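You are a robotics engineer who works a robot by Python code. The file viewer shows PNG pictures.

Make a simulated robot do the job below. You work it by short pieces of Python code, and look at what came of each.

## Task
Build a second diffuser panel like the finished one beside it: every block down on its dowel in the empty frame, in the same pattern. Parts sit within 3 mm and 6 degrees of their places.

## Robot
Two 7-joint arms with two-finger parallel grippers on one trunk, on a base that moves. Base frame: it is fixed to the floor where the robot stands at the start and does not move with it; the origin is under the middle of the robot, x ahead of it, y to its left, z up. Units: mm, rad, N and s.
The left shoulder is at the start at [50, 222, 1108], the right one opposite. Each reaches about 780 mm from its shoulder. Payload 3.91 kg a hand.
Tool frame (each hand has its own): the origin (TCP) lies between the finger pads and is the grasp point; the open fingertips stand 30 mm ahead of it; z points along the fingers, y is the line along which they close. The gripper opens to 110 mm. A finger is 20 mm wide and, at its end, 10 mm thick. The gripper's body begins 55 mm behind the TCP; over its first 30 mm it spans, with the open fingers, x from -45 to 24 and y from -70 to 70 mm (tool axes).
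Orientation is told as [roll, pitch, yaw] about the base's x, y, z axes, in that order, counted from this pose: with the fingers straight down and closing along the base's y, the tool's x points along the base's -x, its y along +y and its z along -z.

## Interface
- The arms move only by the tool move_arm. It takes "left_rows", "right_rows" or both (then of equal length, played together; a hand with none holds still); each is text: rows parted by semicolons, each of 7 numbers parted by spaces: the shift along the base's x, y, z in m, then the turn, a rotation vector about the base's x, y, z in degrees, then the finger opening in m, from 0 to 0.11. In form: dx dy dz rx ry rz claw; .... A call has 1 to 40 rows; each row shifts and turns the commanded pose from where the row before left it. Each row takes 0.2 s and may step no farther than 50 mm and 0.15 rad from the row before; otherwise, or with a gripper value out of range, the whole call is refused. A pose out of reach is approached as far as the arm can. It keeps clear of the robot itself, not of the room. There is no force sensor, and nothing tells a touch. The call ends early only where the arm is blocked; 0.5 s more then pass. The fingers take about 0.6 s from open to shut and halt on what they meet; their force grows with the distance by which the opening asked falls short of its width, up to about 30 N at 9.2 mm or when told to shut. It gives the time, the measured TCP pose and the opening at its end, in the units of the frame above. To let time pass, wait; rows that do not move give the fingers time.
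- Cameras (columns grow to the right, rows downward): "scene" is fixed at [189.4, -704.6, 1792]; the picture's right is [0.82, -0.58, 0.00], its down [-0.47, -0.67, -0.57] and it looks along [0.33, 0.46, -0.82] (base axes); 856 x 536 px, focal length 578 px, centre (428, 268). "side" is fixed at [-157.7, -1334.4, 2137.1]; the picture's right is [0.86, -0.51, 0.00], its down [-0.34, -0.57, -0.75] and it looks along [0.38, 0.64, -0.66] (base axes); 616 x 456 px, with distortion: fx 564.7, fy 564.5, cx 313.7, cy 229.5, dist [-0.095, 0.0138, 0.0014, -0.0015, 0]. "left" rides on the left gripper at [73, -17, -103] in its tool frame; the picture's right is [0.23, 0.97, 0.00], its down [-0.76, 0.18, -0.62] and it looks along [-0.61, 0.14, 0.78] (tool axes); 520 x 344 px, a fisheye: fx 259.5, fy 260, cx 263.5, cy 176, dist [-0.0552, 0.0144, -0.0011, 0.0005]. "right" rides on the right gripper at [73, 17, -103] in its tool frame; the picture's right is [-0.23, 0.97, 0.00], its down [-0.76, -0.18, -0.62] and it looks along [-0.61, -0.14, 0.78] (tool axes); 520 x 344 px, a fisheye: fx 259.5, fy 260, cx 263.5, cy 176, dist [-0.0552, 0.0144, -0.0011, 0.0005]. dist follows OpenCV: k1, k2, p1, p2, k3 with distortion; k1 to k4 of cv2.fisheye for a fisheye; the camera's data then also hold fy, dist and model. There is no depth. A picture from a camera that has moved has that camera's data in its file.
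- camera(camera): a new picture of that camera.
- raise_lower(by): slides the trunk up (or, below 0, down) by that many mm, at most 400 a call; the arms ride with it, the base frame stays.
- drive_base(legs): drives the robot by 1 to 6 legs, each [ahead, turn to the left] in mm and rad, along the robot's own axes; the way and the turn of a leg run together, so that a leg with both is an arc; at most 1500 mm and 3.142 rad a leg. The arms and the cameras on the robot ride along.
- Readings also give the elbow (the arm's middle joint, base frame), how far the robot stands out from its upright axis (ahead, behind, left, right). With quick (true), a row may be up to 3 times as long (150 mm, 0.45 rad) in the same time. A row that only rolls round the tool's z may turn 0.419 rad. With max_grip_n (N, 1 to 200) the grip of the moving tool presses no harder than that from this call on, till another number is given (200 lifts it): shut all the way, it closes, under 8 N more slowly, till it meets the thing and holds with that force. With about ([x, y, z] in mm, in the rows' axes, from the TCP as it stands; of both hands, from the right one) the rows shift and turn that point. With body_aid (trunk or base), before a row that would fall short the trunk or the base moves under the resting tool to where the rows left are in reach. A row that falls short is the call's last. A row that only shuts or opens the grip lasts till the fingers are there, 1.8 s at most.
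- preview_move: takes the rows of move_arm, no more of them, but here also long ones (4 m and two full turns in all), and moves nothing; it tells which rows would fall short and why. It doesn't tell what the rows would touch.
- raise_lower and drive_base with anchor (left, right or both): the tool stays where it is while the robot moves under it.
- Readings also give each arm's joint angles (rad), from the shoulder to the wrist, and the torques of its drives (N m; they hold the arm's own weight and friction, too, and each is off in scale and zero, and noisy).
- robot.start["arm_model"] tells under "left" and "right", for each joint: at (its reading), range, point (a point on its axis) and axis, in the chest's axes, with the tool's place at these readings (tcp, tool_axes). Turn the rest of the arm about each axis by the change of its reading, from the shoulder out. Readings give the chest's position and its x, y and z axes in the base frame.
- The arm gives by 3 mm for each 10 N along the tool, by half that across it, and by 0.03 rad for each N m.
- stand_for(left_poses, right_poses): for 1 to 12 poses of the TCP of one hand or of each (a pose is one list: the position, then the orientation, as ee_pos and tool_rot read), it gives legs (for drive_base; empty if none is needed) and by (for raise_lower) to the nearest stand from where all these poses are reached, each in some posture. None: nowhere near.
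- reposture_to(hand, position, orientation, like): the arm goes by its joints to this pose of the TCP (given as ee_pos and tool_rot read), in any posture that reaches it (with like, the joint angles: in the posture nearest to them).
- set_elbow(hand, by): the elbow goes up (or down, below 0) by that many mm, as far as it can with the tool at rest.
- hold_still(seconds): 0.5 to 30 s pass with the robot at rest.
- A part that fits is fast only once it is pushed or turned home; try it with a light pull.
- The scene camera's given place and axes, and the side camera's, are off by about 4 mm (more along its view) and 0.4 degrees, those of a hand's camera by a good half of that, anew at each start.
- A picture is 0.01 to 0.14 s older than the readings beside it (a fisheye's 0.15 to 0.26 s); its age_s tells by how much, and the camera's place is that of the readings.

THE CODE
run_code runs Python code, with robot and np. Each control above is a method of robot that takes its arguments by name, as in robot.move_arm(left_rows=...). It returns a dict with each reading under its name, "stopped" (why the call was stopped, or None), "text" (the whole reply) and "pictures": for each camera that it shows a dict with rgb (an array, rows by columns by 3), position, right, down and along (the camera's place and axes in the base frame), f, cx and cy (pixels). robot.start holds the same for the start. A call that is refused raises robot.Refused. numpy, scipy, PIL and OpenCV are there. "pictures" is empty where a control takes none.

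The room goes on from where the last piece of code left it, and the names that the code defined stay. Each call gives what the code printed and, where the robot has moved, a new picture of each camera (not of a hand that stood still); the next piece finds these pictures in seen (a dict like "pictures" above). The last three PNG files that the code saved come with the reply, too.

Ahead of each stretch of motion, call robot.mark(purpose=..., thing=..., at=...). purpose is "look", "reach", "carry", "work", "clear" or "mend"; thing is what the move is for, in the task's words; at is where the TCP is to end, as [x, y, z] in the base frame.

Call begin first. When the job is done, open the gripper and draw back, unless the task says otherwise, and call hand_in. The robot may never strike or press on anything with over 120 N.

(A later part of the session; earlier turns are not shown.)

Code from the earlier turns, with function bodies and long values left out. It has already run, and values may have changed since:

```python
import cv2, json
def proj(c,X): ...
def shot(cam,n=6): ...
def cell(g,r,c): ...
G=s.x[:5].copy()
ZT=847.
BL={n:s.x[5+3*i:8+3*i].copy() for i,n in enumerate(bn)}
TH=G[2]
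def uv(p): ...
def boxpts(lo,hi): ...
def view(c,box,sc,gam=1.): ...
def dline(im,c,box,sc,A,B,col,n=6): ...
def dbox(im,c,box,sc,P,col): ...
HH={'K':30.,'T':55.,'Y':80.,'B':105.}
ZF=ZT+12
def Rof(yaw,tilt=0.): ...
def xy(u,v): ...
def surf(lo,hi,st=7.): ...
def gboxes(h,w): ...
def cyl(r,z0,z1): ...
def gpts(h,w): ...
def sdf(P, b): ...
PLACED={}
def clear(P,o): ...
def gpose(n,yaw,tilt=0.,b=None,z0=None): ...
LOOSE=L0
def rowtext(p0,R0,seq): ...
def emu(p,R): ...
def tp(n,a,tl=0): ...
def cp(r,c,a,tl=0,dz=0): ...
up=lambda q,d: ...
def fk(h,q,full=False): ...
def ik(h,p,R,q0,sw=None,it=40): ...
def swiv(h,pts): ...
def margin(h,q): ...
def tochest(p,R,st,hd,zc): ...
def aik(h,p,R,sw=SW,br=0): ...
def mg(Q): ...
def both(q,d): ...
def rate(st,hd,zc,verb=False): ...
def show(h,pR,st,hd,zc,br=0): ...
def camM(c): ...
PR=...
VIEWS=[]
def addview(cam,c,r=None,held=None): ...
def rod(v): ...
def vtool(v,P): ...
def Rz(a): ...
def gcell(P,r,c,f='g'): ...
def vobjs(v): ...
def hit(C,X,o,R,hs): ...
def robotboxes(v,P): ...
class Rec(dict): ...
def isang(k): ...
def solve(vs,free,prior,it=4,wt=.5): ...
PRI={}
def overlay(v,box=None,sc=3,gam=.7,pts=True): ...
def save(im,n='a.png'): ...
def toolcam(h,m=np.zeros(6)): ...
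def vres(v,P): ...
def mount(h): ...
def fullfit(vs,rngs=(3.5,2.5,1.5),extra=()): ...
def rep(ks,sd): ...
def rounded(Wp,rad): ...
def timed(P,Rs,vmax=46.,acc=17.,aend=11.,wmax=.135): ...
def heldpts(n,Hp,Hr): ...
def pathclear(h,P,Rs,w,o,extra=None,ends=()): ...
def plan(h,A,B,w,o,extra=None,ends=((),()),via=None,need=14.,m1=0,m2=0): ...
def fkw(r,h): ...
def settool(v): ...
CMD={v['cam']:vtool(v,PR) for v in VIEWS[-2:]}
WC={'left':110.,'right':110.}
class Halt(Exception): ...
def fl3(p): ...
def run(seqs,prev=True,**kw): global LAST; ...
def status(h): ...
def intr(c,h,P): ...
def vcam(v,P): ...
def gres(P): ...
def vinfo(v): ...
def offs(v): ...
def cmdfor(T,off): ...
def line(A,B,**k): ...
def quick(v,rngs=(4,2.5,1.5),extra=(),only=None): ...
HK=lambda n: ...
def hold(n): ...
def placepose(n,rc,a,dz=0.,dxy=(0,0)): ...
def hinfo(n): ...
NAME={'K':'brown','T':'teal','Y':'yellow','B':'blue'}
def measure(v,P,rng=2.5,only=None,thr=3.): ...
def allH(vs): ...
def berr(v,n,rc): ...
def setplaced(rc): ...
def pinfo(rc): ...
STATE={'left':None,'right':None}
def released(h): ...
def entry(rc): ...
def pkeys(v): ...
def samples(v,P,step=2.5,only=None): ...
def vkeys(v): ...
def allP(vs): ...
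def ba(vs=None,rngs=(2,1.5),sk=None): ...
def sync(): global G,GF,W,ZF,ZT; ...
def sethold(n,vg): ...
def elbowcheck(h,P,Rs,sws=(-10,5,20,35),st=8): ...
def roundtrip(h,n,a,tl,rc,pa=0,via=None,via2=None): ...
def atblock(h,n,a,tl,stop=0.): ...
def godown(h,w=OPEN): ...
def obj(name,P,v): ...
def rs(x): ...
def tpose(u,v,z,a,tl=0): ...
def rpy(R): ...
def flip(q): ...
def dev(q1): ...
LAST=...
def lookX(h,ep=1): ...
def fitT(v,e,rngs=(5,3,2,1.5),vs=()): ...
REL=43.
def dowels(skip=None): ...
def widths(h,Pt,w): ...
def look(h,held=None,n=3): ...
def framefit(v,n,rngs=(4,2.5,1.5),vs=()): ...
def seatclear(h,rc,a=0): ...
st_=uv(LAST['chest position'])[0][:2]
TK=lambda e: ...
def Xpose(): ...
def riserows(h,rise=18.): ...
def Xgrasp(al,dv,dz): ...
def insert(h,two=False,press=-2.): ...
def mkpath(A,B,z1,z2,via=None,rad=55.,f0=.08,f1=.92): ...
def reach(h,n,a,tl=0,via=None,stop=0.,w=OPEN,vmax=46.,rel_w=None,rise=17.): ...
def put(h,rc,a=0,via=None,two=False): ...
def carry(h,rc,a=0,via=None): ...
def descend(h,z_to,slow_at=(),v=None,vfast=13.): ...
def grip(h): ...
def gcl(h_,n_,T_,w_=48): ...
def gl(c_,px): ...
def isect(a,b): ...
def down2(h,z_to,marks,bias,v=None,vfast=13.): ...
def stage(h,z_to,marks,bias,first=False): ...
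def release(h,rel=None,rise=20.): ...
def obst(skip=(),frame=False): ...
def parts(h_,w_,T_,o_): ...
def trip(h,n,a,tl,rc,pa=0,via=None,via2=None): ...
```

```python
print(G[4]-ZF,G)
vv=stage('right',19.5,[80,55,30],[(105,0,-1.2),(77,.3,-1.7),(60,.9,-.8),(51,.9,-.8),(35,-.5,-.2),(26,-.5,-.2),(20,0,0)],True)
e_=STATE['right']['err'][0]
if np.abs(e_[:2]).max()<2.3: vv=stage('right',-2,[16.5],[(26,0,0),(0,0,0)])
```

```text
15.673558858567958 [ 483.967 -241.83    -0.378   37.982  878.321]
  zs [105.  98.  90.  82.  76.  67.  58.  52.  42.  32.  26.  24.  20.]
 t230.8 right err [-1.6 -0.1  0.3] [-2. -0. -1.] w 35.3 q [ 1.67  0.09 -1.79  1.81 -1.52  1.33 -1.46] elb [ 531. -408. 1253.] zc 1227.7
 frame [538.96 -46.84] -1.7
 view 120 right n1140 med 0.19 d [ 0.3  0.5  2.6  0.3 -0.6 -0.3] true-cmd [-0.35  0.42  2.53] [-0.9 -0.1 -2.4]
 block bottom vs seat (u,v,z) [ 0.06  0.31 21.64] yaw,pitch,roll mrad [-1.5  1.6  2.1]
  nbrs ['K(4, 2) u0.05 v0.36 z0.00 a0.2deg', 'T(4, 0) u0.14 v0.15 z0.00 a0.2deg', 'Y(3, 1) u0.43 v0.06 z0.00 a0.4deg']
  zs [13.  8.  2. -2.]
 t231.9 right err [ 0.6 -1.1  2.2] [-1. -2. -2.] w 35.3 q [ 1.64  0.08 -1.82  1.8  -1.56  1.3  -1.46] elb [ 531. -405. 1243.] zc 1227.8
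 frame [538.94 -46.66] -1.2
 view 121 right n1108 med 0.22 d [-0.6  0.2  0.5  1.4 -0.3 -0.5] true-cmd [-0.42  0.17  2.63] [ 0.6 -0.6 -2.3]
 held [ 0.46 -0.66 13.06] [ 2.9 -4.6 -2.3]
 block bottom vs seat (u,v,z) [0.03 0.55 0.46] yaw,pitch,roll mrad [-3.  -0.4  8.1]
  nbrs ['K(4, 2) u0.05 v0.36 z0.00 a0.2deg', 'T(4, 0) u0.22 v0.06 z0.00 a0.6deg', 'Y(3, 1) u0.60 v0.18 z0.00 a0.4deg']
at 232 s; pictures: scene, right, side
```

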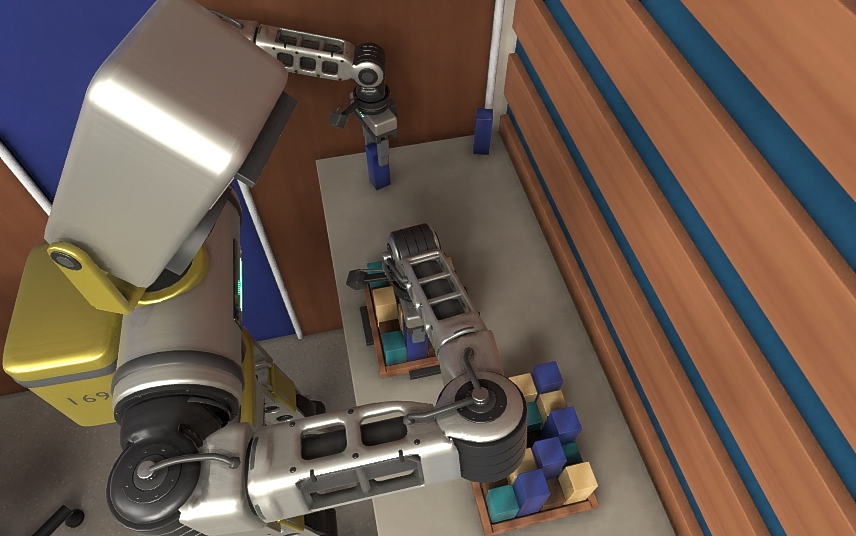

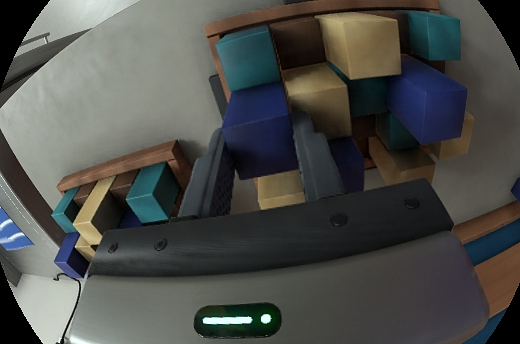

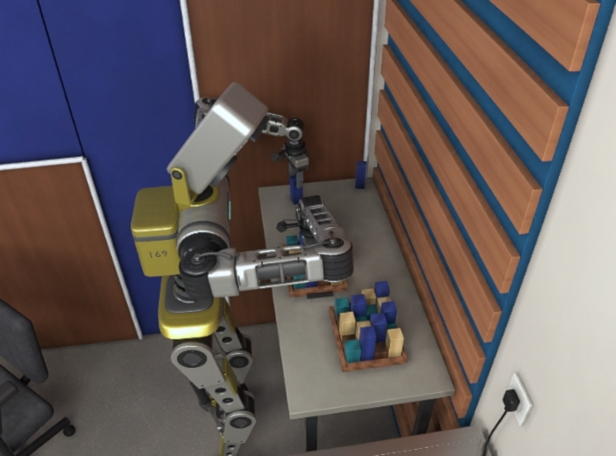

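```python
def withdraw(h,B,w=60,rise=17.,via=None,go=True):
    s=STATE[h];o=obst(frame=True);o['P%d%d'%s['rc']]=np.r_[cell(G,*s['rc']),G[2],18,18,ZT,ZF+HH[s['n'][0]]]
    print('end clearance',clear(gpts(h,w)@B[1].T+B[0],o),show(h,B,st_,-2,1227))
    P,Rs,info=plan(h,up(CMD[h],rise),B,48,o,None,(['frame'],[]),via,m1=30,m2=0);print(info)
    p,R=CMD[h];Pt,Rt=timed(P,Rs,aend=9,acc=17)
    pre=[(p+[0,0,rise*f],R,REL) for f in (.16,.5,1.)]
    t=robot.preview_move(**{h+'_rows':rowtext(*CMD[h],pre+[(a,b,w) for a,b in zip(Pt,Rt)])})['text']
    if 'every row is in reach' not in t: raise Halt(t)
    if not go: return
    nm=NAME[s['n'][0]];release(h)
    P,Rs=mkpath(up(CMD[h],rise),B,P[0][2]+info['up'],B[0][2]+info['down'],via);Pt,Rt=timed(P,Rs,aend=9,acc=17)
    p,R=CMD[h];pre=[(p+[0,0,rise*f],R,WC[h]) for f in (.16,.5,1.)]
    robot.mark(purpose='clear',thing='placed '+nm+' block',at=fl3(B[0]))
    run({h:pre+list(zip(Pt,Rt,widths(h,Pt,w)))},prev=False);status(h)
withdraw('right',tpose(482,-355,1040,0,0))
```

```text
end clearance (np.float64(101.1), 'F20') m0.12 j4 sw-15 [-20.  35.] q4 2.39 ev -512
{'up': 30, 'down': 0, 'minclear': (np.float64(6.5), 'P41')}
 released, width 43.3 t 232.5
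 t235.5 right err [ 1.6 -1.2  2. ] [ 3. -0. -0.] w 60.0 q [ 1.83  0.97 -1.84  2.39 -1.51  1.43 -1.78] elb [ 404. -632. 1271.] zc 1231.0
at 235 s; pictures: scene, right, side
```

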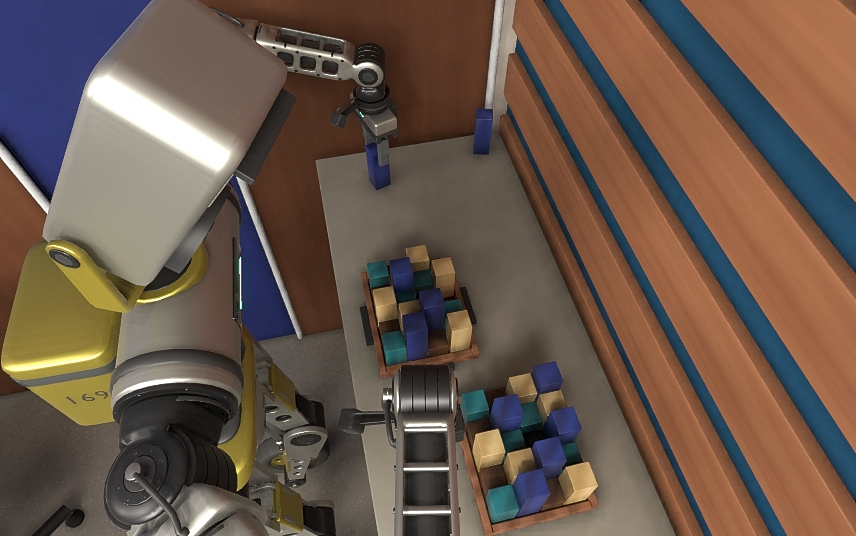

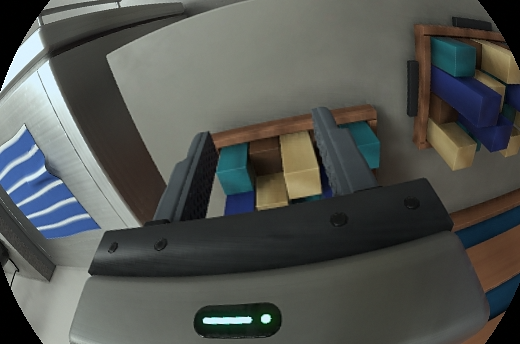

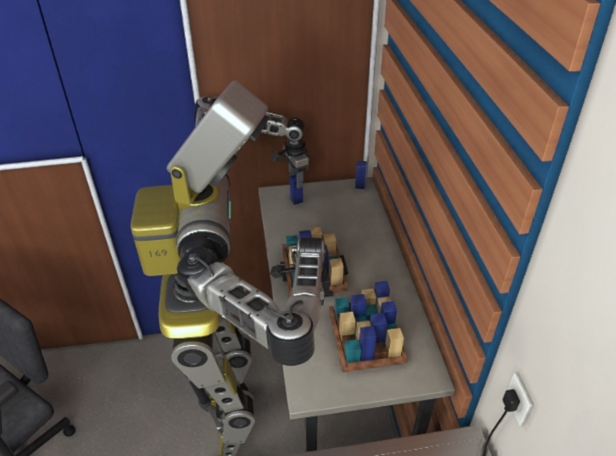

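```python
vv=atblock('left','B1',17,0)
grip('left');seatclear('left',(2,3),0);vv=carry('left',(2,3),0)
print([pinfo(k) for k in [(1,2),(3,2)]])
```

```text
view 122 left n156 med 0.20 d [-0.5 -0.2 -0.1  0.7 -0.9 -0. ] true-cmd [-0.65 -1.58 -1.35] [0.3 0.9 0.8]
 grasp err (tool x,y,z) [ 1.31 -1.57  1.25] block upd [0.277 0.129 0.001]
 width 35.2
 view 123 left n121 med 0.23 d [ 0.   0.7 -0.4 -0.9 -0.6  0.1] true-cmd [-0.1  -0.66 -1.7 ] [-1.5  1.3  0.9]
 hold before closing [-0.89  0.07 12.4 ] [ 1.2 -3.4 14.1]
 held [-1.04  0.01 12.52] [-3.6 -1.2  3. ]
 clearance at seat (np.float64(4.8), 'P13')
 carry {'up': 15, 'down': 25, 'minclear': (np.float64(14.0), 'P02')}
 t239.3 left err [-0.5 -1.   0.6] [-0. -0.  7.] w 35.2 q [ 1.9   0.68 -1.78  1.93  1.82 -1.48  1.25] elb [ 487.  218. 1302.] zc 1228.5
 frame [538.95 -46.74] -0.3
 view 124 left n1121 med 0.14 d [-0.1 -0.1  0.7 -0.3 -0.2 -0.7] true-cmd [-0.23 -1.27  0.99] [-0.7  0.   6.2]
 held [-0.99  0.04 12.47] [-3.2 -1.4  4.9]
 block bottom vs seat (u,v,z) [ -0.09  -0.87 114.13] yaw,pitch,roll mrad [3.3 2.5 0.9]
  nbrs ['K(2, 2) u0.14 v-0.38 z0.09 a0.4deg', 'T(3, 3) u-0.12 v0.72 z0.00 a-0.1deg', 'Y(1, 3) u0.36 v0.73 z0.00 a-0.1deg']
['T(1, 2) u0.67 v0.34 z0.00 a0.1deg', 'B(3, 2) u-0.20 v0.77 z0.00 a0.4deg']
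at 239 s; pictures: scene, left, side
```

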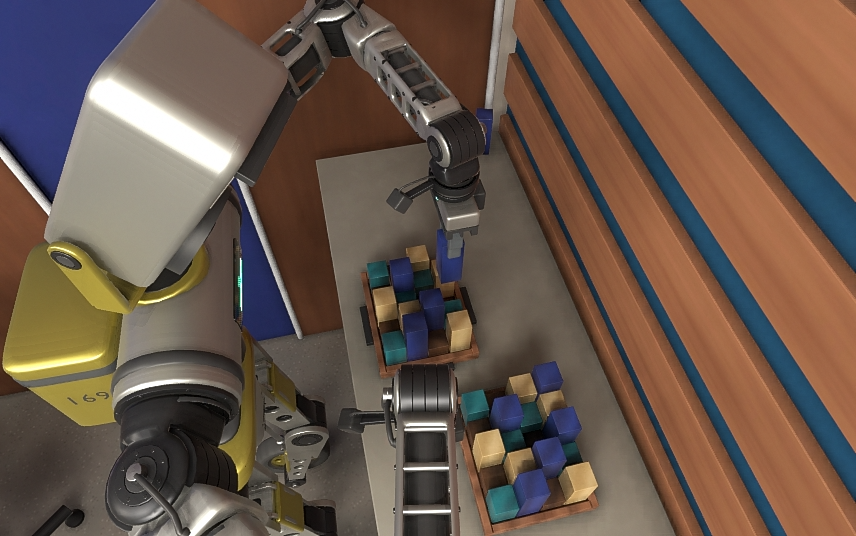

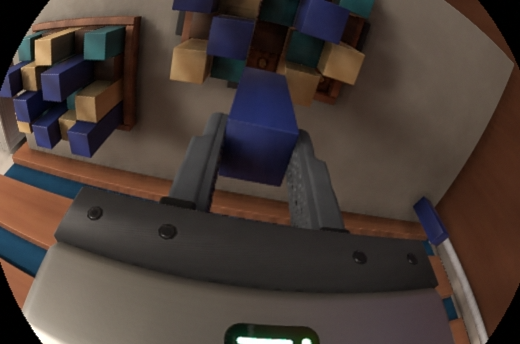

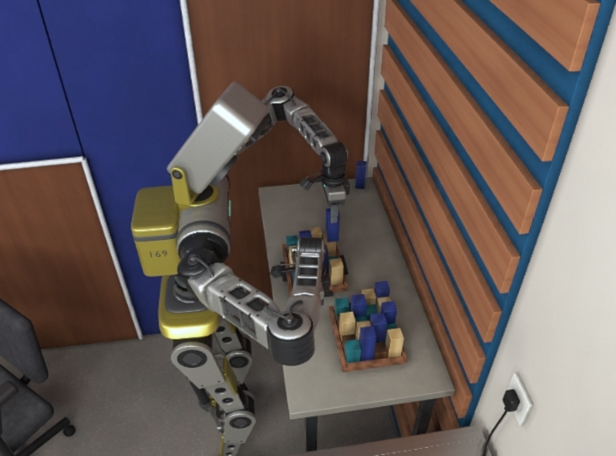

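```python
vv=stage('left',19.5,[80,55,30],[(105,.9,0),(77,.8,-.2),(60,.8,1.35),(51,.8,1.35),(35,.7,.6),(26,.6,.5),(20,0,.2)],True)
e_=STATE['left']['err'][0]
if np.abs(e_[:2]).max()<2.3: vv=stage('left',-2,[16.5],[(26,0,.1),(0,0,.1)])
```

```text
zs [105.  98.  90.  82.  76.  67.  58.  52.  42.  32.  26.  24.  20.]
 t242.3 left err [ 1.9 -2.8  0. ] [-3. -5.  4.] w 35.2 q [ 1.75  0.66 -1.92  1.94  1.62 -1.29  1.29] elb [ 497.  210. 1266.] zc 1228.7
 frame [538.99 -46.74] 0.0
 view 125 left n1078 med 0.14 d [-0.6 -0.6  0.7 -0.8 -0.4 -0.3] true-cmd [ 0.68 -1.9   0.56] [-4.1 -4.5  5.1]
 block bottom vs seat (u,v,z) [ 1.76 -0.85 20.45] yaw,pitch,roll mrad [ 4.4 -7.5 -3. ]
  nbrs ['K(2, 2) u1.33 v-0.34 z0.09 a0.5deg', 'T(3, 3) u-0.29 v0.80 z0.00 a-0.2deg', 'Y(1, 3) u0.22 v0.54 z0.00 a-0.1deg']
  zs [14.  8.  2. -2.]
 t243.5 left err [-0.1 -1.5  2.1] [-6. -8. -4.] w 35.2 q [ 1.71  0.65 -1.94  1.93  1.58 -1.27  1.29] elb [ 501.  213. 1255.] zc 1228.8
 frame [539.02 -46.58] -0.2
 view 126 left n1091 med 0.16 d [-0.3  0.2 -0.6  0.  -0.6  0.5] true-cmd [-0.03 -1.19  1.78] [-5.5 -8.3 -3. ]
 held [-0.47 -0.06 11.9 ] [ 0.7 -4.8  1.1]
 block bottom vs seat (u,v,z) [-0.14 -0.31  0.17] yaw,pitch,roll mrad [-2.1 -5.4 -2.3]
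  nbrs ['K(2, 2) u-0.32 v-0.17 z0.09 a0.0deg', 'T(3, 3) u-0.30 v0.60 z0.00 a-0.1deg', 'Y(1, 3) u0.30 v0.55 z0.00 a0.4deg']
at 244 s; pictures: scene, left, side
```

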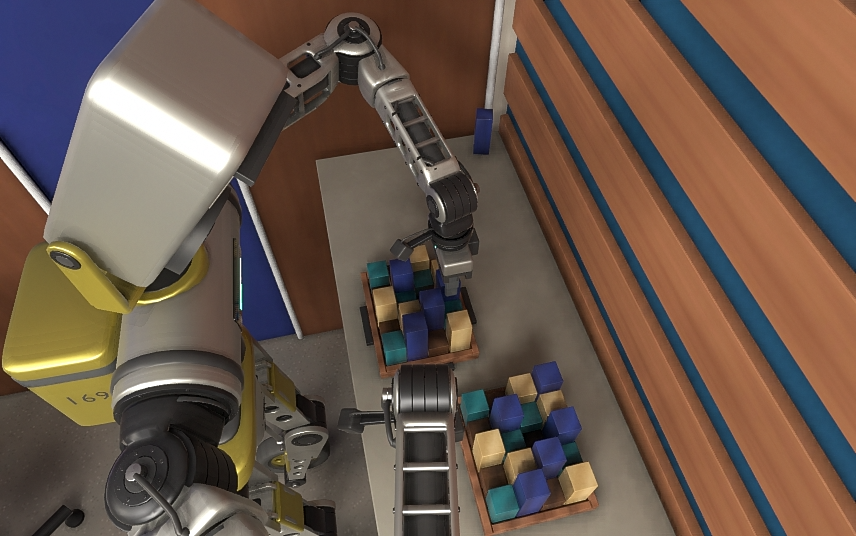

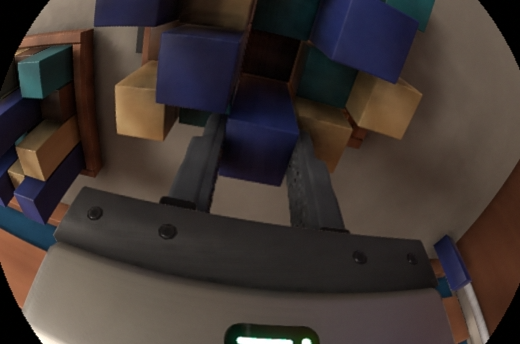

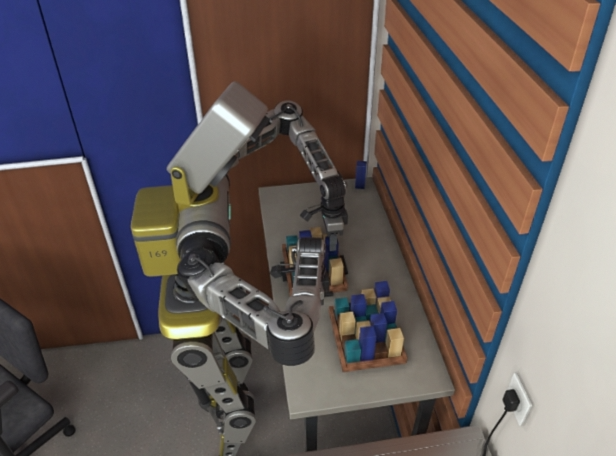

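```python
ct=toolcam('left')
for y_ in (-70,-57,57,70): print(y_,proj(ct,[[24,y_,-55],[24,y_,-68]]).round())
print(trip('left','B4',73,23,(0,3)))
T_=tp('B4',73,23);print(uv(T_[0]),parts('left',48,T_,obst(['B4'])))
```

```text
-70 [[ 60. 169.]
 [ 39. 198.]]
-57 [[ 91. 177.]
 [ 70. 208.]]
57 [[430. 232.]
 [443. 260.]]
70 [[449. 233.]
 [462. 259.]]
{'up': 30, 'down': 45, 'minclear': (np.float64(6.0), 'B4')}
{'up': 15, 'down': 25, 'minclear': (np.float64(11.7), 'back')}
32
every row is in reach
[[778.931 353.136 967.072]] ['box4 11 back', 'wr2 23 back', 'spec -7 back']
at 244 s; pictures: scene, side
```

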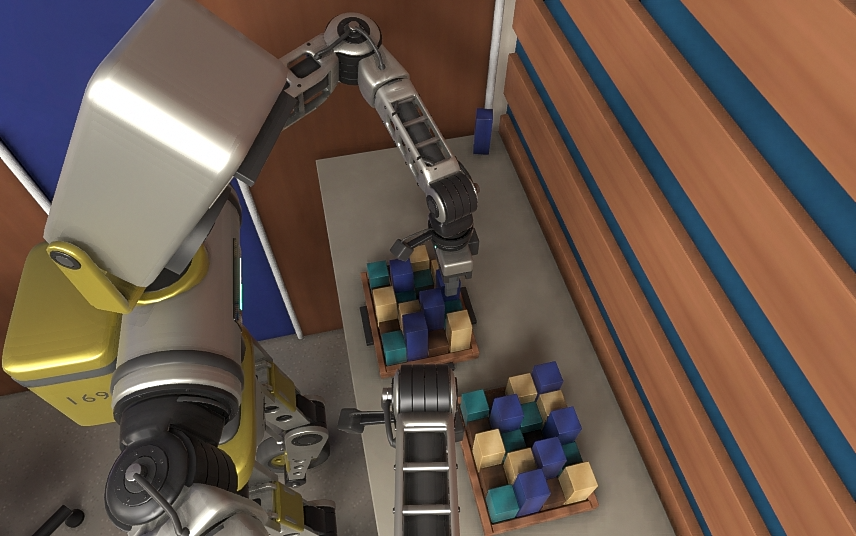

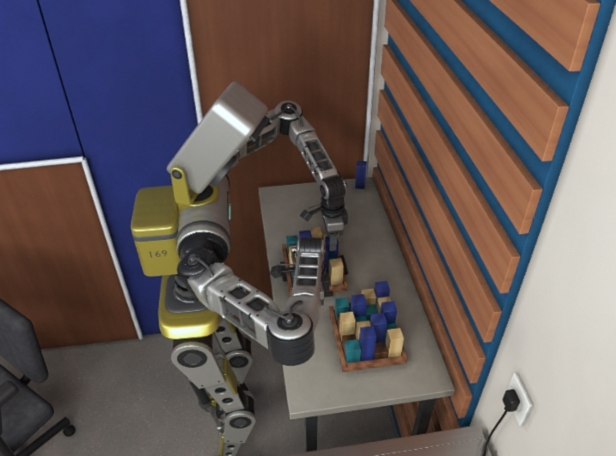

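```python
T_=tp('B4',73,23);B_=up(T_,28);A_=up(CMD['left'],17)
P_,Rs_=mkpath(A_,B_,A_[0][2]+30,B_[0][2]+15);ow={k:obst()[k] for k in('back','side','trim')}
mc=min(clear(gpts('left',48)@R_.T+p_,ow) for p_,R_ in zip(P_[::3],Rs_[::3]));print(mc)
if mc[0]>9: vv=reach('left','B4',73,23,stop=28,vmax=44)
```

```text
(np.float64(11.0), 'back')
 reach B4 {'up': 30, 'down': 15, 'minclear': (np.float64(7.1), 'P23')}
 released, width 42.9 t 244.1
 t248.4 left err [-0.1 -0.3  0.4] [ 2. -3. -0.] w 48.3 q [ 1.62  0.79 -2.    0.75  1.48 -1.22  1.34] elb [ 476.  245. 1231.] zc 1227.7
 view 127 left n144 med 0.27 d [-0.7  0.1  0.3  1.6 -0.2  0.1] true-cmd [-0.61 -0.71  1.01] [ 1.3 -2.3 -1.2]
 grasp err (tool x,y,z) [ 0.92  0.33 -1.11] block upd [ 0.405 -0.075 -0.012]
at 248 s; pictures: scene, left, side
```

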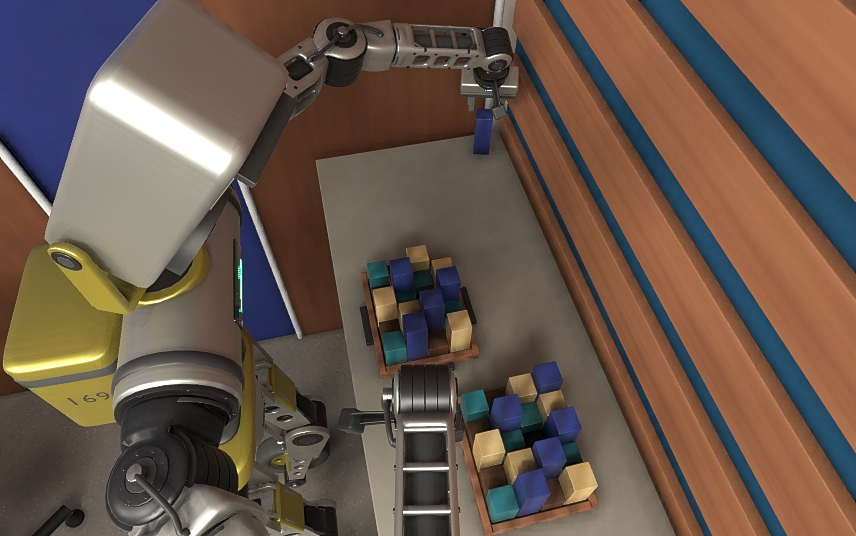

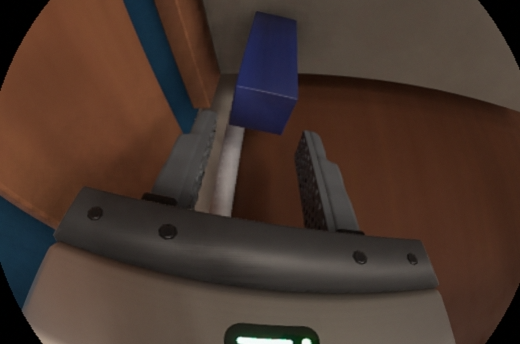

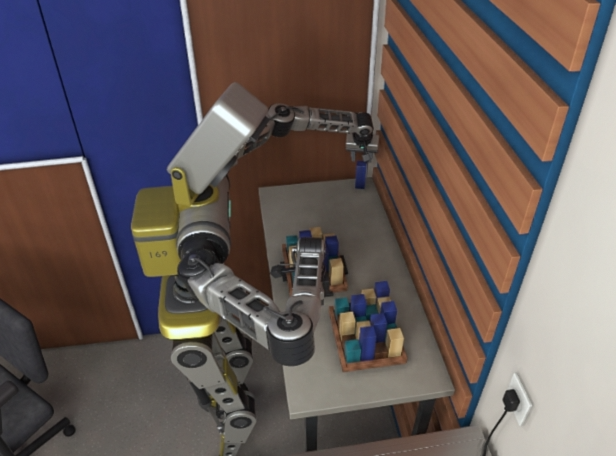

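```python
robot.mark(purpose='reach',thing='blue block',at=fl3(tp('B4',73,23)[0]))
vv=godown('left')
grip('left');seatclear('left',(0,3),0);vv=carry('left',(0,3),0)
print([pinfo(k) for k in [(1,2)]])
```

```text
t249.6 left err [-0.   0.8 -0.7] [ 2. -5.  3.] w 48.3 q [ 1.55  0.78 -1.98  0.7   1.48 -1.16  1.33] elb [ 480.  241. 1214.] zc 1227.7
 view 128 left n145 med 0.22 d [-0.7 -0.9 -0.9  1.6 -0.2 -0. ] true-cmd [-0.91 -0.29 -1.08] [ 2.7 -4.8  2.4]
 grasp err (tool x,y,z) [0.89 0.61 0.98] block upd [0.432 0.519 0.006]
 width 35.2
 view 129 left n120 med 0.28 d [-0.2 -0.2 -0.9  0.4  0.9  0. ] true-cmd [-0.27 -0.13 -1.21] [ 1.3 -3.7  1.9]
 hold before closing [-3.26 -0.19 17.09] [  2.3 405.9   4.5]
 held [-3.67  0.07 17.15] [  5.  410.1  -1.5]
 clearance at seat (np.float64(5.0), 'P13')
 carry {'up': 15, 'down': 25, 'minclear': (np.float64(11.3), 'back')}
 t253.8 left err [-0.  -1.7 -0.6] [-1. -4. -3.] w 35.2 q [ 1.99  1.04 -1.97  2.35  1.29 -1.31  1.38] elb [ 414.  296. 1288.] zc 1227.6
 frame [539.23 -46.68] 0.6
 view 130 left n535 med 0.16 d [-0.9  0.9  1.1  0.   0.3 -0.3] true-cmd [-0.77 -0.26  0.21] [-1.8 -2.2 -3.3]
 held [-3.66  0.06 17.03] [  5.9 410.2  -0.1]
 block bottom vs seat (u,v,z) [-0.86 -0.2  88.5 ] yaw,pitch,roll mrad [-5.5  0.4  0.7]
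  nbrs ['Y(1, 3) u0.47 v0.66 z0.00 a0.6deg', 'Y(0, 2) u0.18 v-0.23 z0.00 a-0.2deg']
['T(1, 2) u0.75 v0.39 z0.00 a-0.1deg']
at 254 s; pictures: scene, left, side
```

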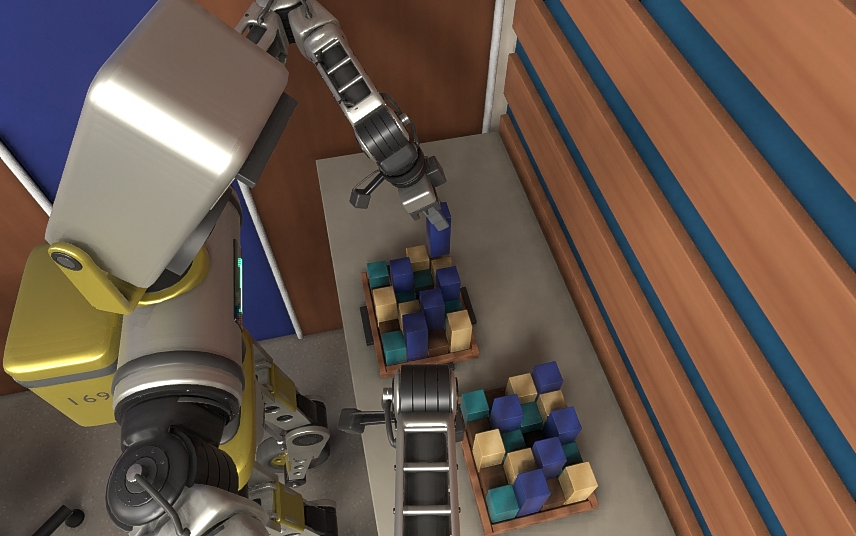

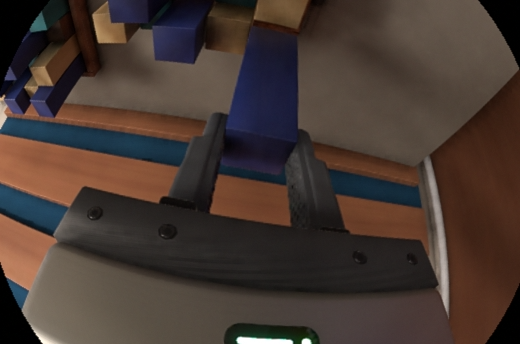

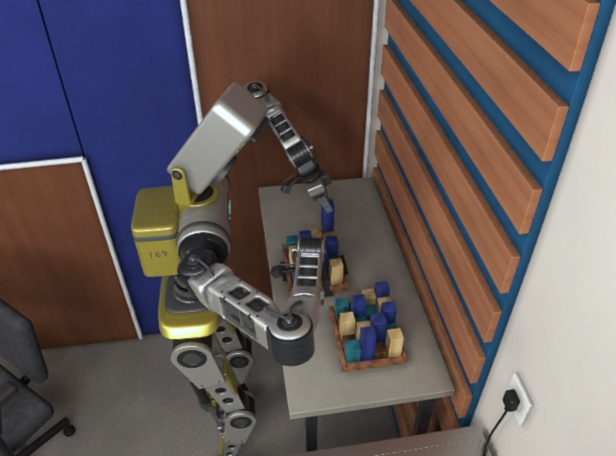

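```python
vv=stage('left',19.5,[80],[(84,1.5,1.7),(74,1.5,1.7),(40,.2,.3),(20,0,.1)],True)
save(overlay(vv,(0,0,400,220),2.5 if False else 3),'a.png')
```

```text
zs [82. 76. 66. 55. 45. 34. 24. 20.]
 t255.7 left err [-0.2 -1.5 -1.7] [-1. -3.  0.] w 35.2 q [ 1.83  1.   -2.09  2.33  1.03 -1.2   1.49] elb [ 432.  287. 1265.] zc 1230.4
 frame [539.53 -46.68] 1.2
 view 131 left n656 med 0.18 d [-0.6 -0.2 -0.  -0.6  0.9  0.1] true-cmd [-0.27 -0.95 -0.71] [-1.7 -1.8  1.7]
 block bottom vs seat (u,v,z) [ 0.21 -0.43 18.81] yaw,pitch,roll mrad [1.6 0.4 1.5]
  nbrs ['Y(1, 3) u0.32 v0.80 z0.00 a0.6deg', 'Y(0, 2) u0.06 v-0.18 z0.00 a0.1deg']
at 256 s; pictures: scene, left, side, a.png
```

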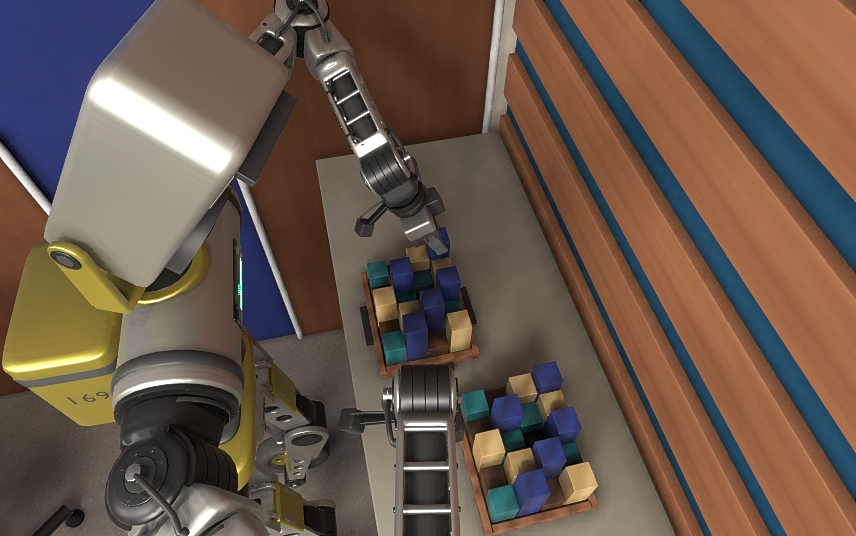

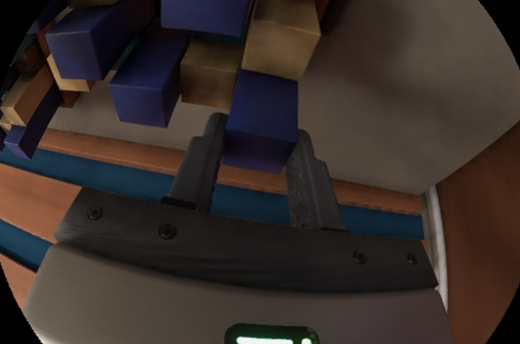

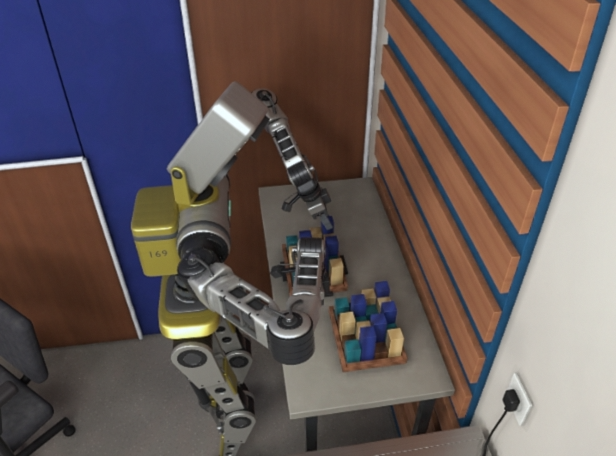

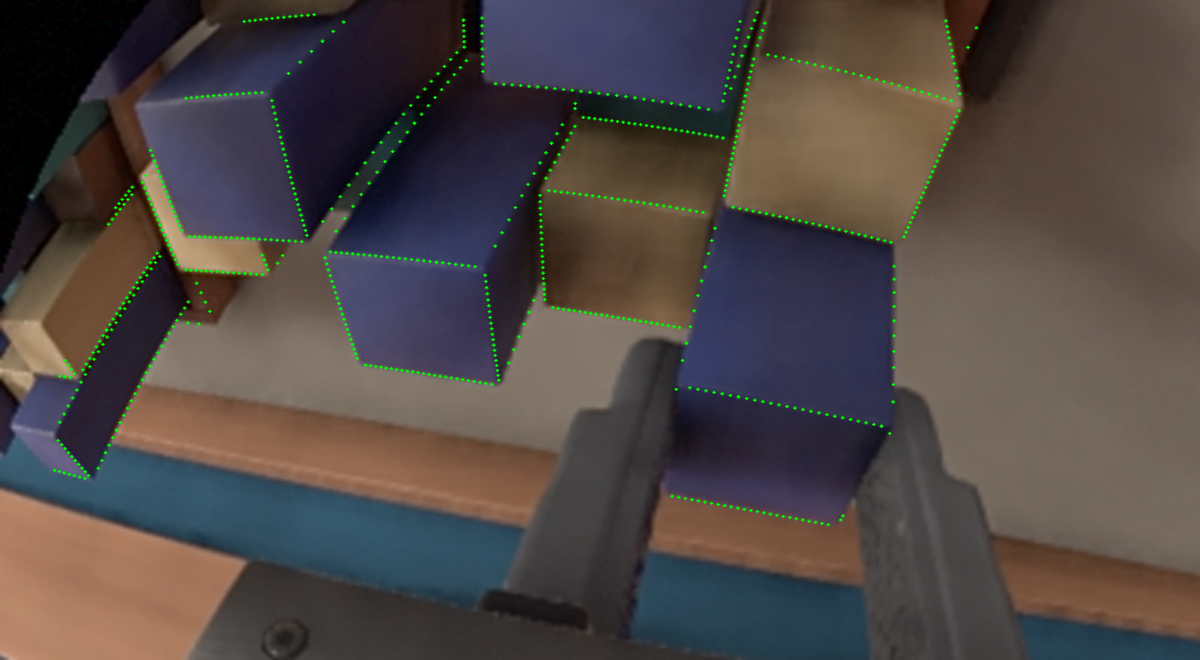

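```python
vv=stage('left',-2,[16.5],[(26,0,.1),(0,0,.1)])
```

```text
zs [13.  8.  2. -2.]
 t256.8 left err [0.6 0.  3.1] [ 3. -6.  4.] w 35.2 q [ 1.78  0.98 -2.1   2.31  0.97 -1.18  1.52] elb [ 432.  286. 1255.] zc 1229.5
 frame [539.5 -46.7] 2.3
 view 132 left n606 med 0.23 d [-0.1 -0.1 -1.1 -1.7  1.7 -0.3] true-cmd [-0.29 -1.11  1.8 ] [ 1.2 -4.   4.2]
 held [-3.84 -0.   17.57] [  0.1 409.2  -0.5]
 block bottom vs seat (u,v,z) [ 0.86  0.53 -0.43] yaw,pitch,roll mrad [ 4.7 -2.   7.4]
  nbrs ['Y(1, 3) u0.17 v0.76 z0.00 a0.3deg', 'Y(0, 2) u0.03 v-0.13 z0.00 a0.3deg']
at 257 s; pictures: scene, left, side
```

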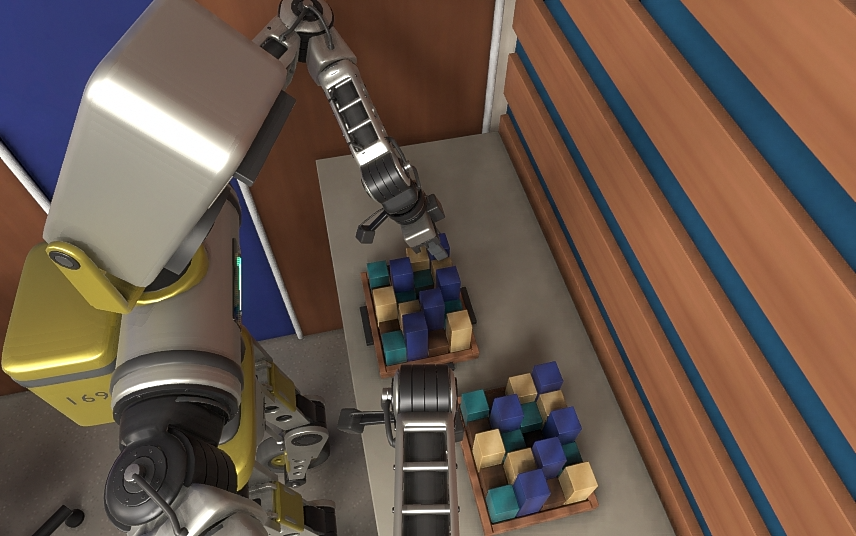

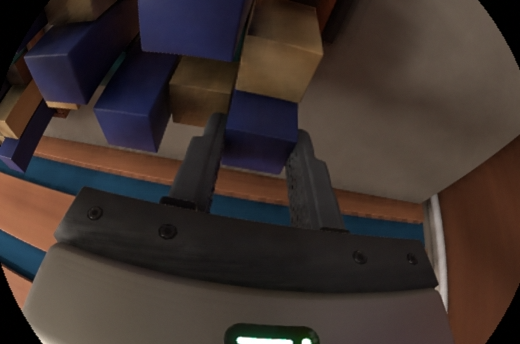

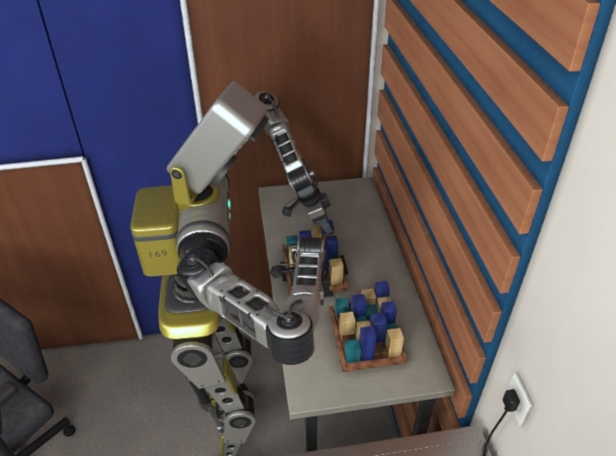

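```python
withdraw('left',tpose(585,175,1055,-12,4))
print(len(PLACED),LOOSE)
```

```text
end clearance (np.float64(103.8), 'P03') m0.50 j4 sw  5 [-25.  10.] q4 2.02 ev 401
{'up': 30, 'down': 0, 'minclear': (np.float64(6.9), 'P03')}
 released, width 43.3 t 257.5
 t260.1 left err [ 3.  -0.9 -0.8] [-3. -4. -3.] w 60.1 q [ 2.05  1.36 -2.05  2.01  1.62 -1.46  0.45] elb [ 332.  337. 1255.] zc 1227.4
20 set()
at 260 s; pictures: scene, left, side
```

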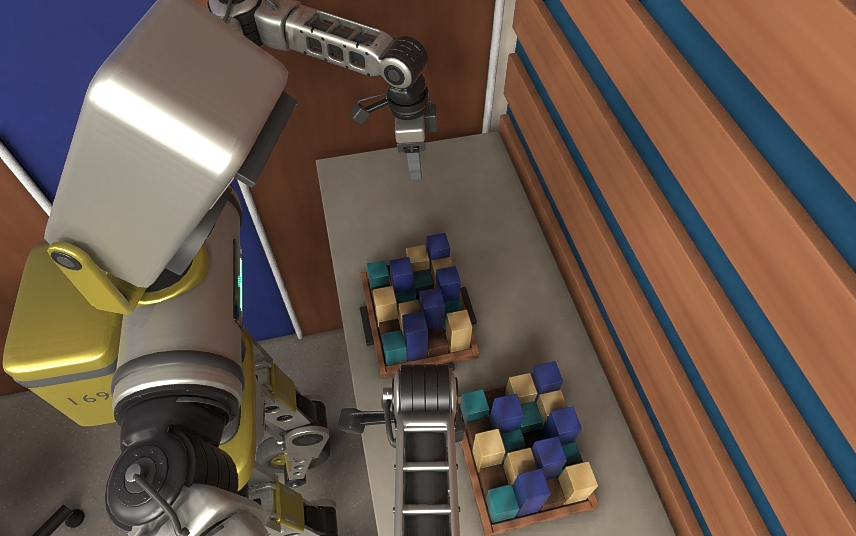

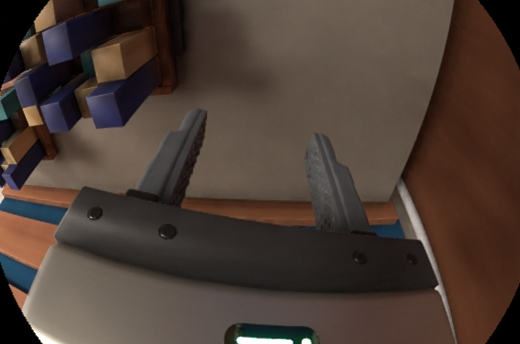

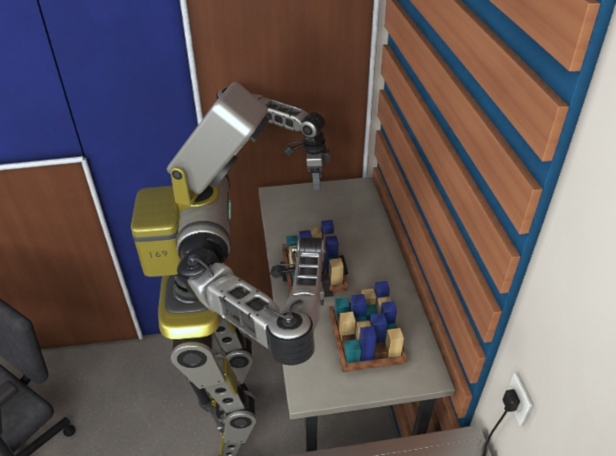

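```python
vS=addview('scene',shot('scene',8));vL=look('left',None,5);vR=look('right',None,5)
for w_ in (vL,vR): quick(w_,(4,2.5,1.5))
allk=['P%d%d'%rc+s_ for rc in PLACED for s_ in 'xyza']
for rc in PLACED:
    k='P%d%d'%rc
    for s_,sg in zip('xyza',[1.2,1.2,2.,.03]): PRI[k+s_]=(PR[k+s_] if s_!='z' else 0.,sg)
for k,sg in zip(['gx','gy','ga'],[.35,.35,.003]): PRI[k]=(PR[k],sg)
for rng in (3,2,1.5):
    for w_ in (vS,vL,vR): measure(w_,PR,rng)
    sd_=solve([vS,vL,vR],vkeys(vL)+vkeys(vR)+allk+['gx','gy','ga'],PRI,it=2)
sync();print('frame',uv(G[:2])[0].round(1),round(np.degrees(G[2]-TH),2))
for rc in sorted(PLACED): print(pinfo(rc),' sd',np.round([sd_['P%d%d'%rc+s_] for s_ in 'xyz'],1))
cs_=vcam(vS,PR)
save(np.hstack([view(cs_,(345,222,495,382),4,.7),view(cs_,(450,355,600,515),4,.7)]),'a.png')
save(overlay(vS,(345,222,495,382),6),'b.png')
save(np.hstack([overlay(vL,(0,0,200,190),3),overlay(vR,(360,0,520,190),3)]),'c.png')
```

```text
Traceback (most recent call last):
  File "code39", line 5, in samples
    s=_samples(v,P,step,only)
  File "code31", line 56, in samples
    for o,R,hs in robotboxes(v,P): ok&=~hit(C,X,o,R,hs)
                  ~~~~~~~~~~^^^^^
  File "code18", line 67, in robotboxes
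    own=h==v['cam'];p,R=vtool(v,P) if own else pose(r,h);w=r[h+'_gripper_width']
                                               ~~~~^^^^^
  File "code7", line 4, in pose
    def pose(r,h): return np.array(r[h+'_ee_pos'],float),Rtool(r[h+'_tool_rot'])
                                   ~^^^^^^^^^^^^^
TypeError: 'NoneType' object is not subscriptable
at 260 s; pictures: none, as the robot has not moved
```

```python
vS['r']=LAST
for rng in (3,2,1.5):
    for w_ in (vS,vL,vR): measure(w_,PR,rng)
    sd_=solve([vS,vL,vR],vkeys(vL)+vkeys(vR)+allk+['gx','gy','ga'],PRI,it=2)
sync();print('frame',uv(G[:2])[0].round(1),round(np.degrees(G[2]-TH),2))
for rc in sorted(PLACED): print(pinfo(rc),' sd',np.round([sd_['P%d%d'%rc+s_] for s_ in 'xyz'],1))
cs_=vcam(vS,PR)
save(np.hstack([view(cs_,(345,222,495,382),4,.7),view(cs_,(450,355,600,515),4,.7)]),'a.png')
save(overlay(vS,(345,222,495,382),6),'b.png')
save(np.hstack([overlay(vL,(0,0,200,190),3),overlay(vR,(360,0,520,190),3)]),'c.png')
```

```text
frame [539.3 -46.5] 0.08
T(0, 0) u-0.58 v-0.11 z-0.36 a-0.6deg  sd [0.5 0.9 1.4]
K(0, 1) u-0.06 v0.25 z-0.52 a0.2deg  sd [0.4 0.9 1.6]
Y(0, 2) u0.10 v0.05 z-0.52 a-0.2deg  sd [0.3 0.3 0.4]
B(0, 3) u0.46 v0.14 z-0.42 a0.5deg  sd [0.3 0.4 0.4]
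K(1, 0) u-0.71 v0.09 z0.00 a-0.5deg  sd [0.7 1.1 2. ]
B(1, 1) u0.25 v0.02 z-0.02 a-0.1deg  sd [0.3 0.3 0.4]
T(1, 2) u0.78 v0.36 z-0.41 a0.2deg  sd [0.4 0.4 0.4]
Y(1, 3) u0.45 v0.58 z-0.44 a0.8deg  sd [0.3 0.4 0.4]
Y(2, 0) u-0.25 v0.09 z0.33 a-0.6deg  sd [0.5 0.8 1.3]
T(2, 1) u0.75 v0.33 z0.31 a-0.0deg  sd [0.8 0.9 1.5]
K(2, 2) u-0.44 v-0.11 z0.49 a0.0deg  sd [0.8 1.1 1.7]
B(2, 3) u-0.16 v-0.04 z-0.35 a-0.6deg  sd [0.3 0.3 0.3]
K(3, 0) u0.24 v-0.07 z-0.01 a0.3deg  sd [0.8 0.9 1.1]
Y(3, 1) u0.44 v0.16 z-0.09 a0.1deg  sd [0.6 0.6 0.9]
B(3, 2) u-0.30 v-0.11 z-0.40 a0.2deg  sd [0.3 0.3 0.3]
T(3, 3) u-0.14 v-0.07 z-0.03 a-0.0deg  sd [0.8 0.7 1.1]
T(4, 0) u0.06 v0.38 z-0.29 a-0.4deg  sd [0.6 0.7 0.9]
B(4, 1) u-0.20 v-0.18 z0.23 a-0.5deg  sd [0.7 0.6 0.7]
K(4, 2) u-0.36 v0.98 z0.14 a0.2deg  sd [0.9 0.6 1.1]
Y(4, 3) u0.43 v-0.31 z-0.15 a-0.3deg  sd [0.4 0.3 0.3]
at 260 s; pictures: a.png, b.png, c.png
```

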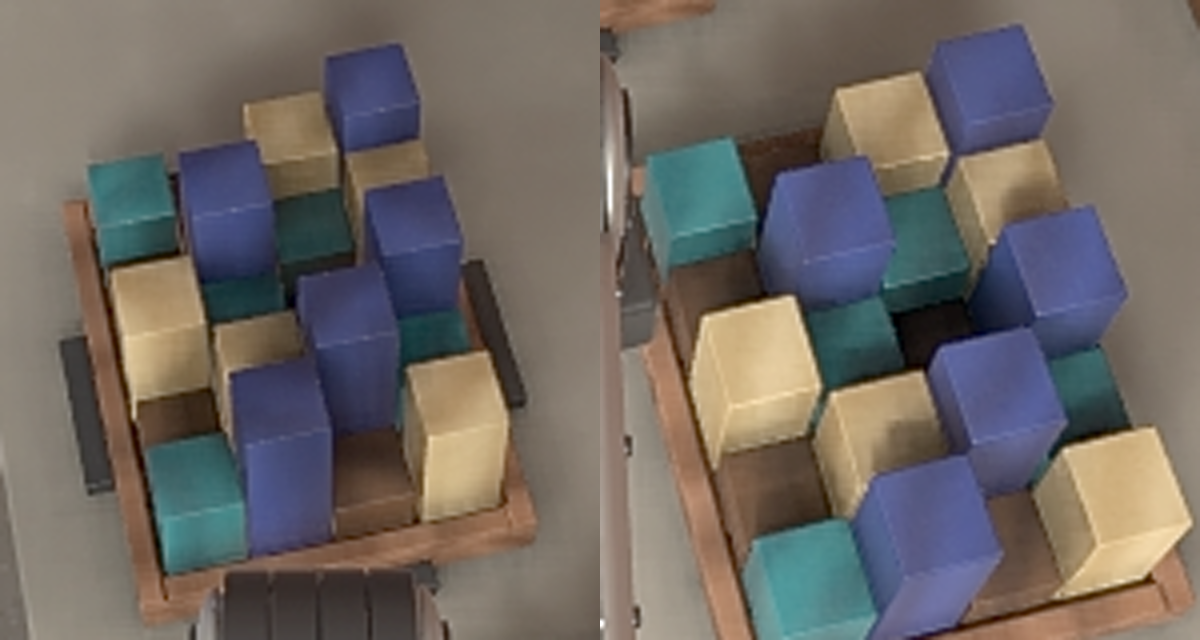

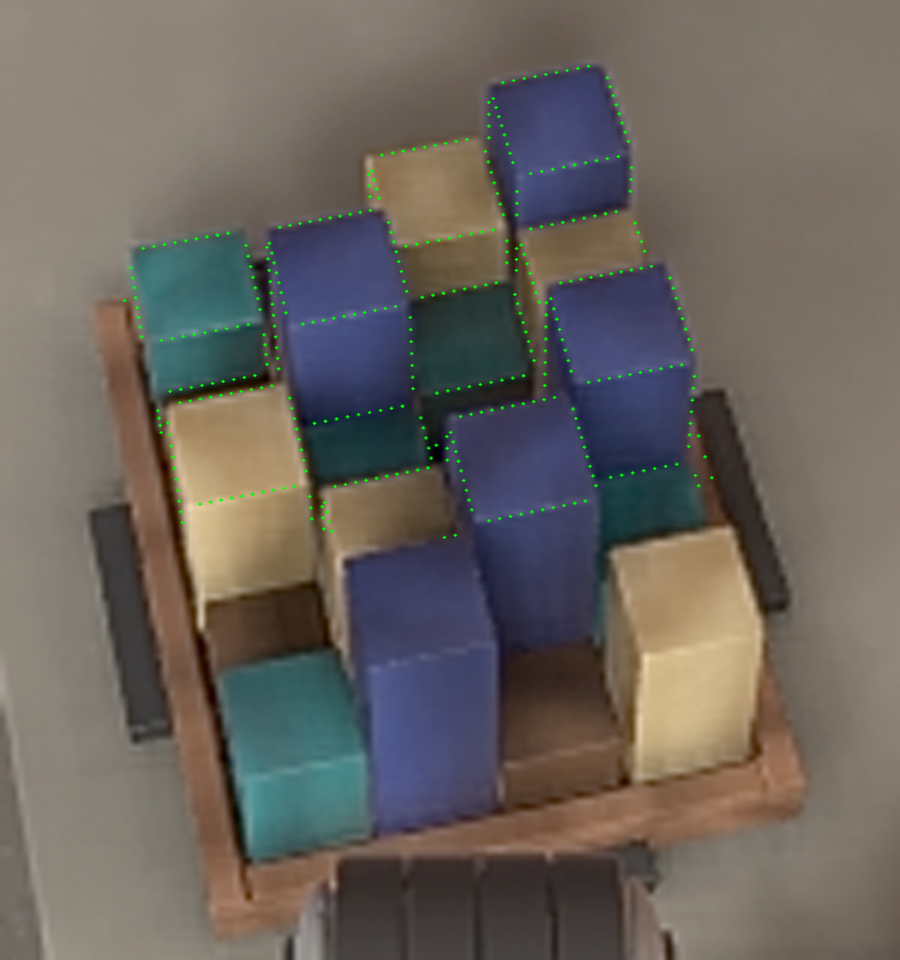

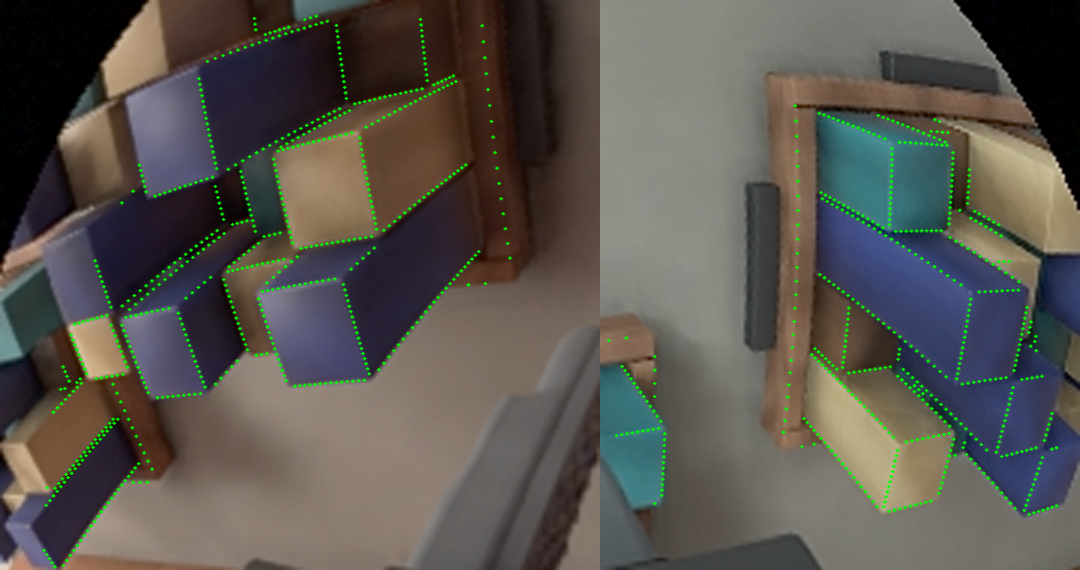

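```python
c0_=vcam(VIEWS[0],PR);bx=(345,222,610,536)
A_=view(c0_,bx,2,.7);B_=view(cs_,bx,2,.7)
save(np.hstack([A_,B_]),'a.png')
for nm,(x0,y0,x1,y1) in {'model':(475,365,600,530),'frame rim near':(360,300,388,375),'frame corner':(455,340,485,362)}.items():
    a_=cv2.cvtColor(VIEWS[0]['img'][y0:y1,x0:x1],cv2.COLOR_RGB2GRAY);b_=cv2.cvtColor(vS['img'][y0:y1,x0:x1],cv2.COLOR_RGB2GRAY)
    Wm=np.eye(2,3,dtype=np.float32);cc,Wm=cv2.findTransformECC(a_,b_,Wm,cv2.MOTION_TRANSLATION);print(nm,round(cc,3),Wm[:,2].round(2),'px')
print(LAST['left_gripper_width'],LAST['right_gripper_width'])
```

```text
model 0.969 [-0.08  0.06] px
frame rim near 0.54 [-1.7   0.33] px
Traceback (most recent call last):
  File "code134", line 6, in <module>
    Wm=np.eye(2,3,dtype=np.float32);cc,Wm=cv2.findTransformECC(a_,b_,Wm,cv2.MOTION_TRANSLATION);print(nm,round(cc,3),Wm[:,2].round(2),'px')
                                          ~~~~~~~~~~~~~~~~~~~~^^^^^^^^^^^^^^^^^^^^^^^^^^^^^^^^^
cv2.error: OpenCV(4.12.0) /io/opencv/modules/video/src/ecc.cpp:589: error: (-7:Iterations do not converge) The algorithm stopped before its convergence. The correlation is going to be minimized. Images may be uncorrelated or non-overlapped in function 'findTransformECC'
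at 260 s; pictures: a.png
```

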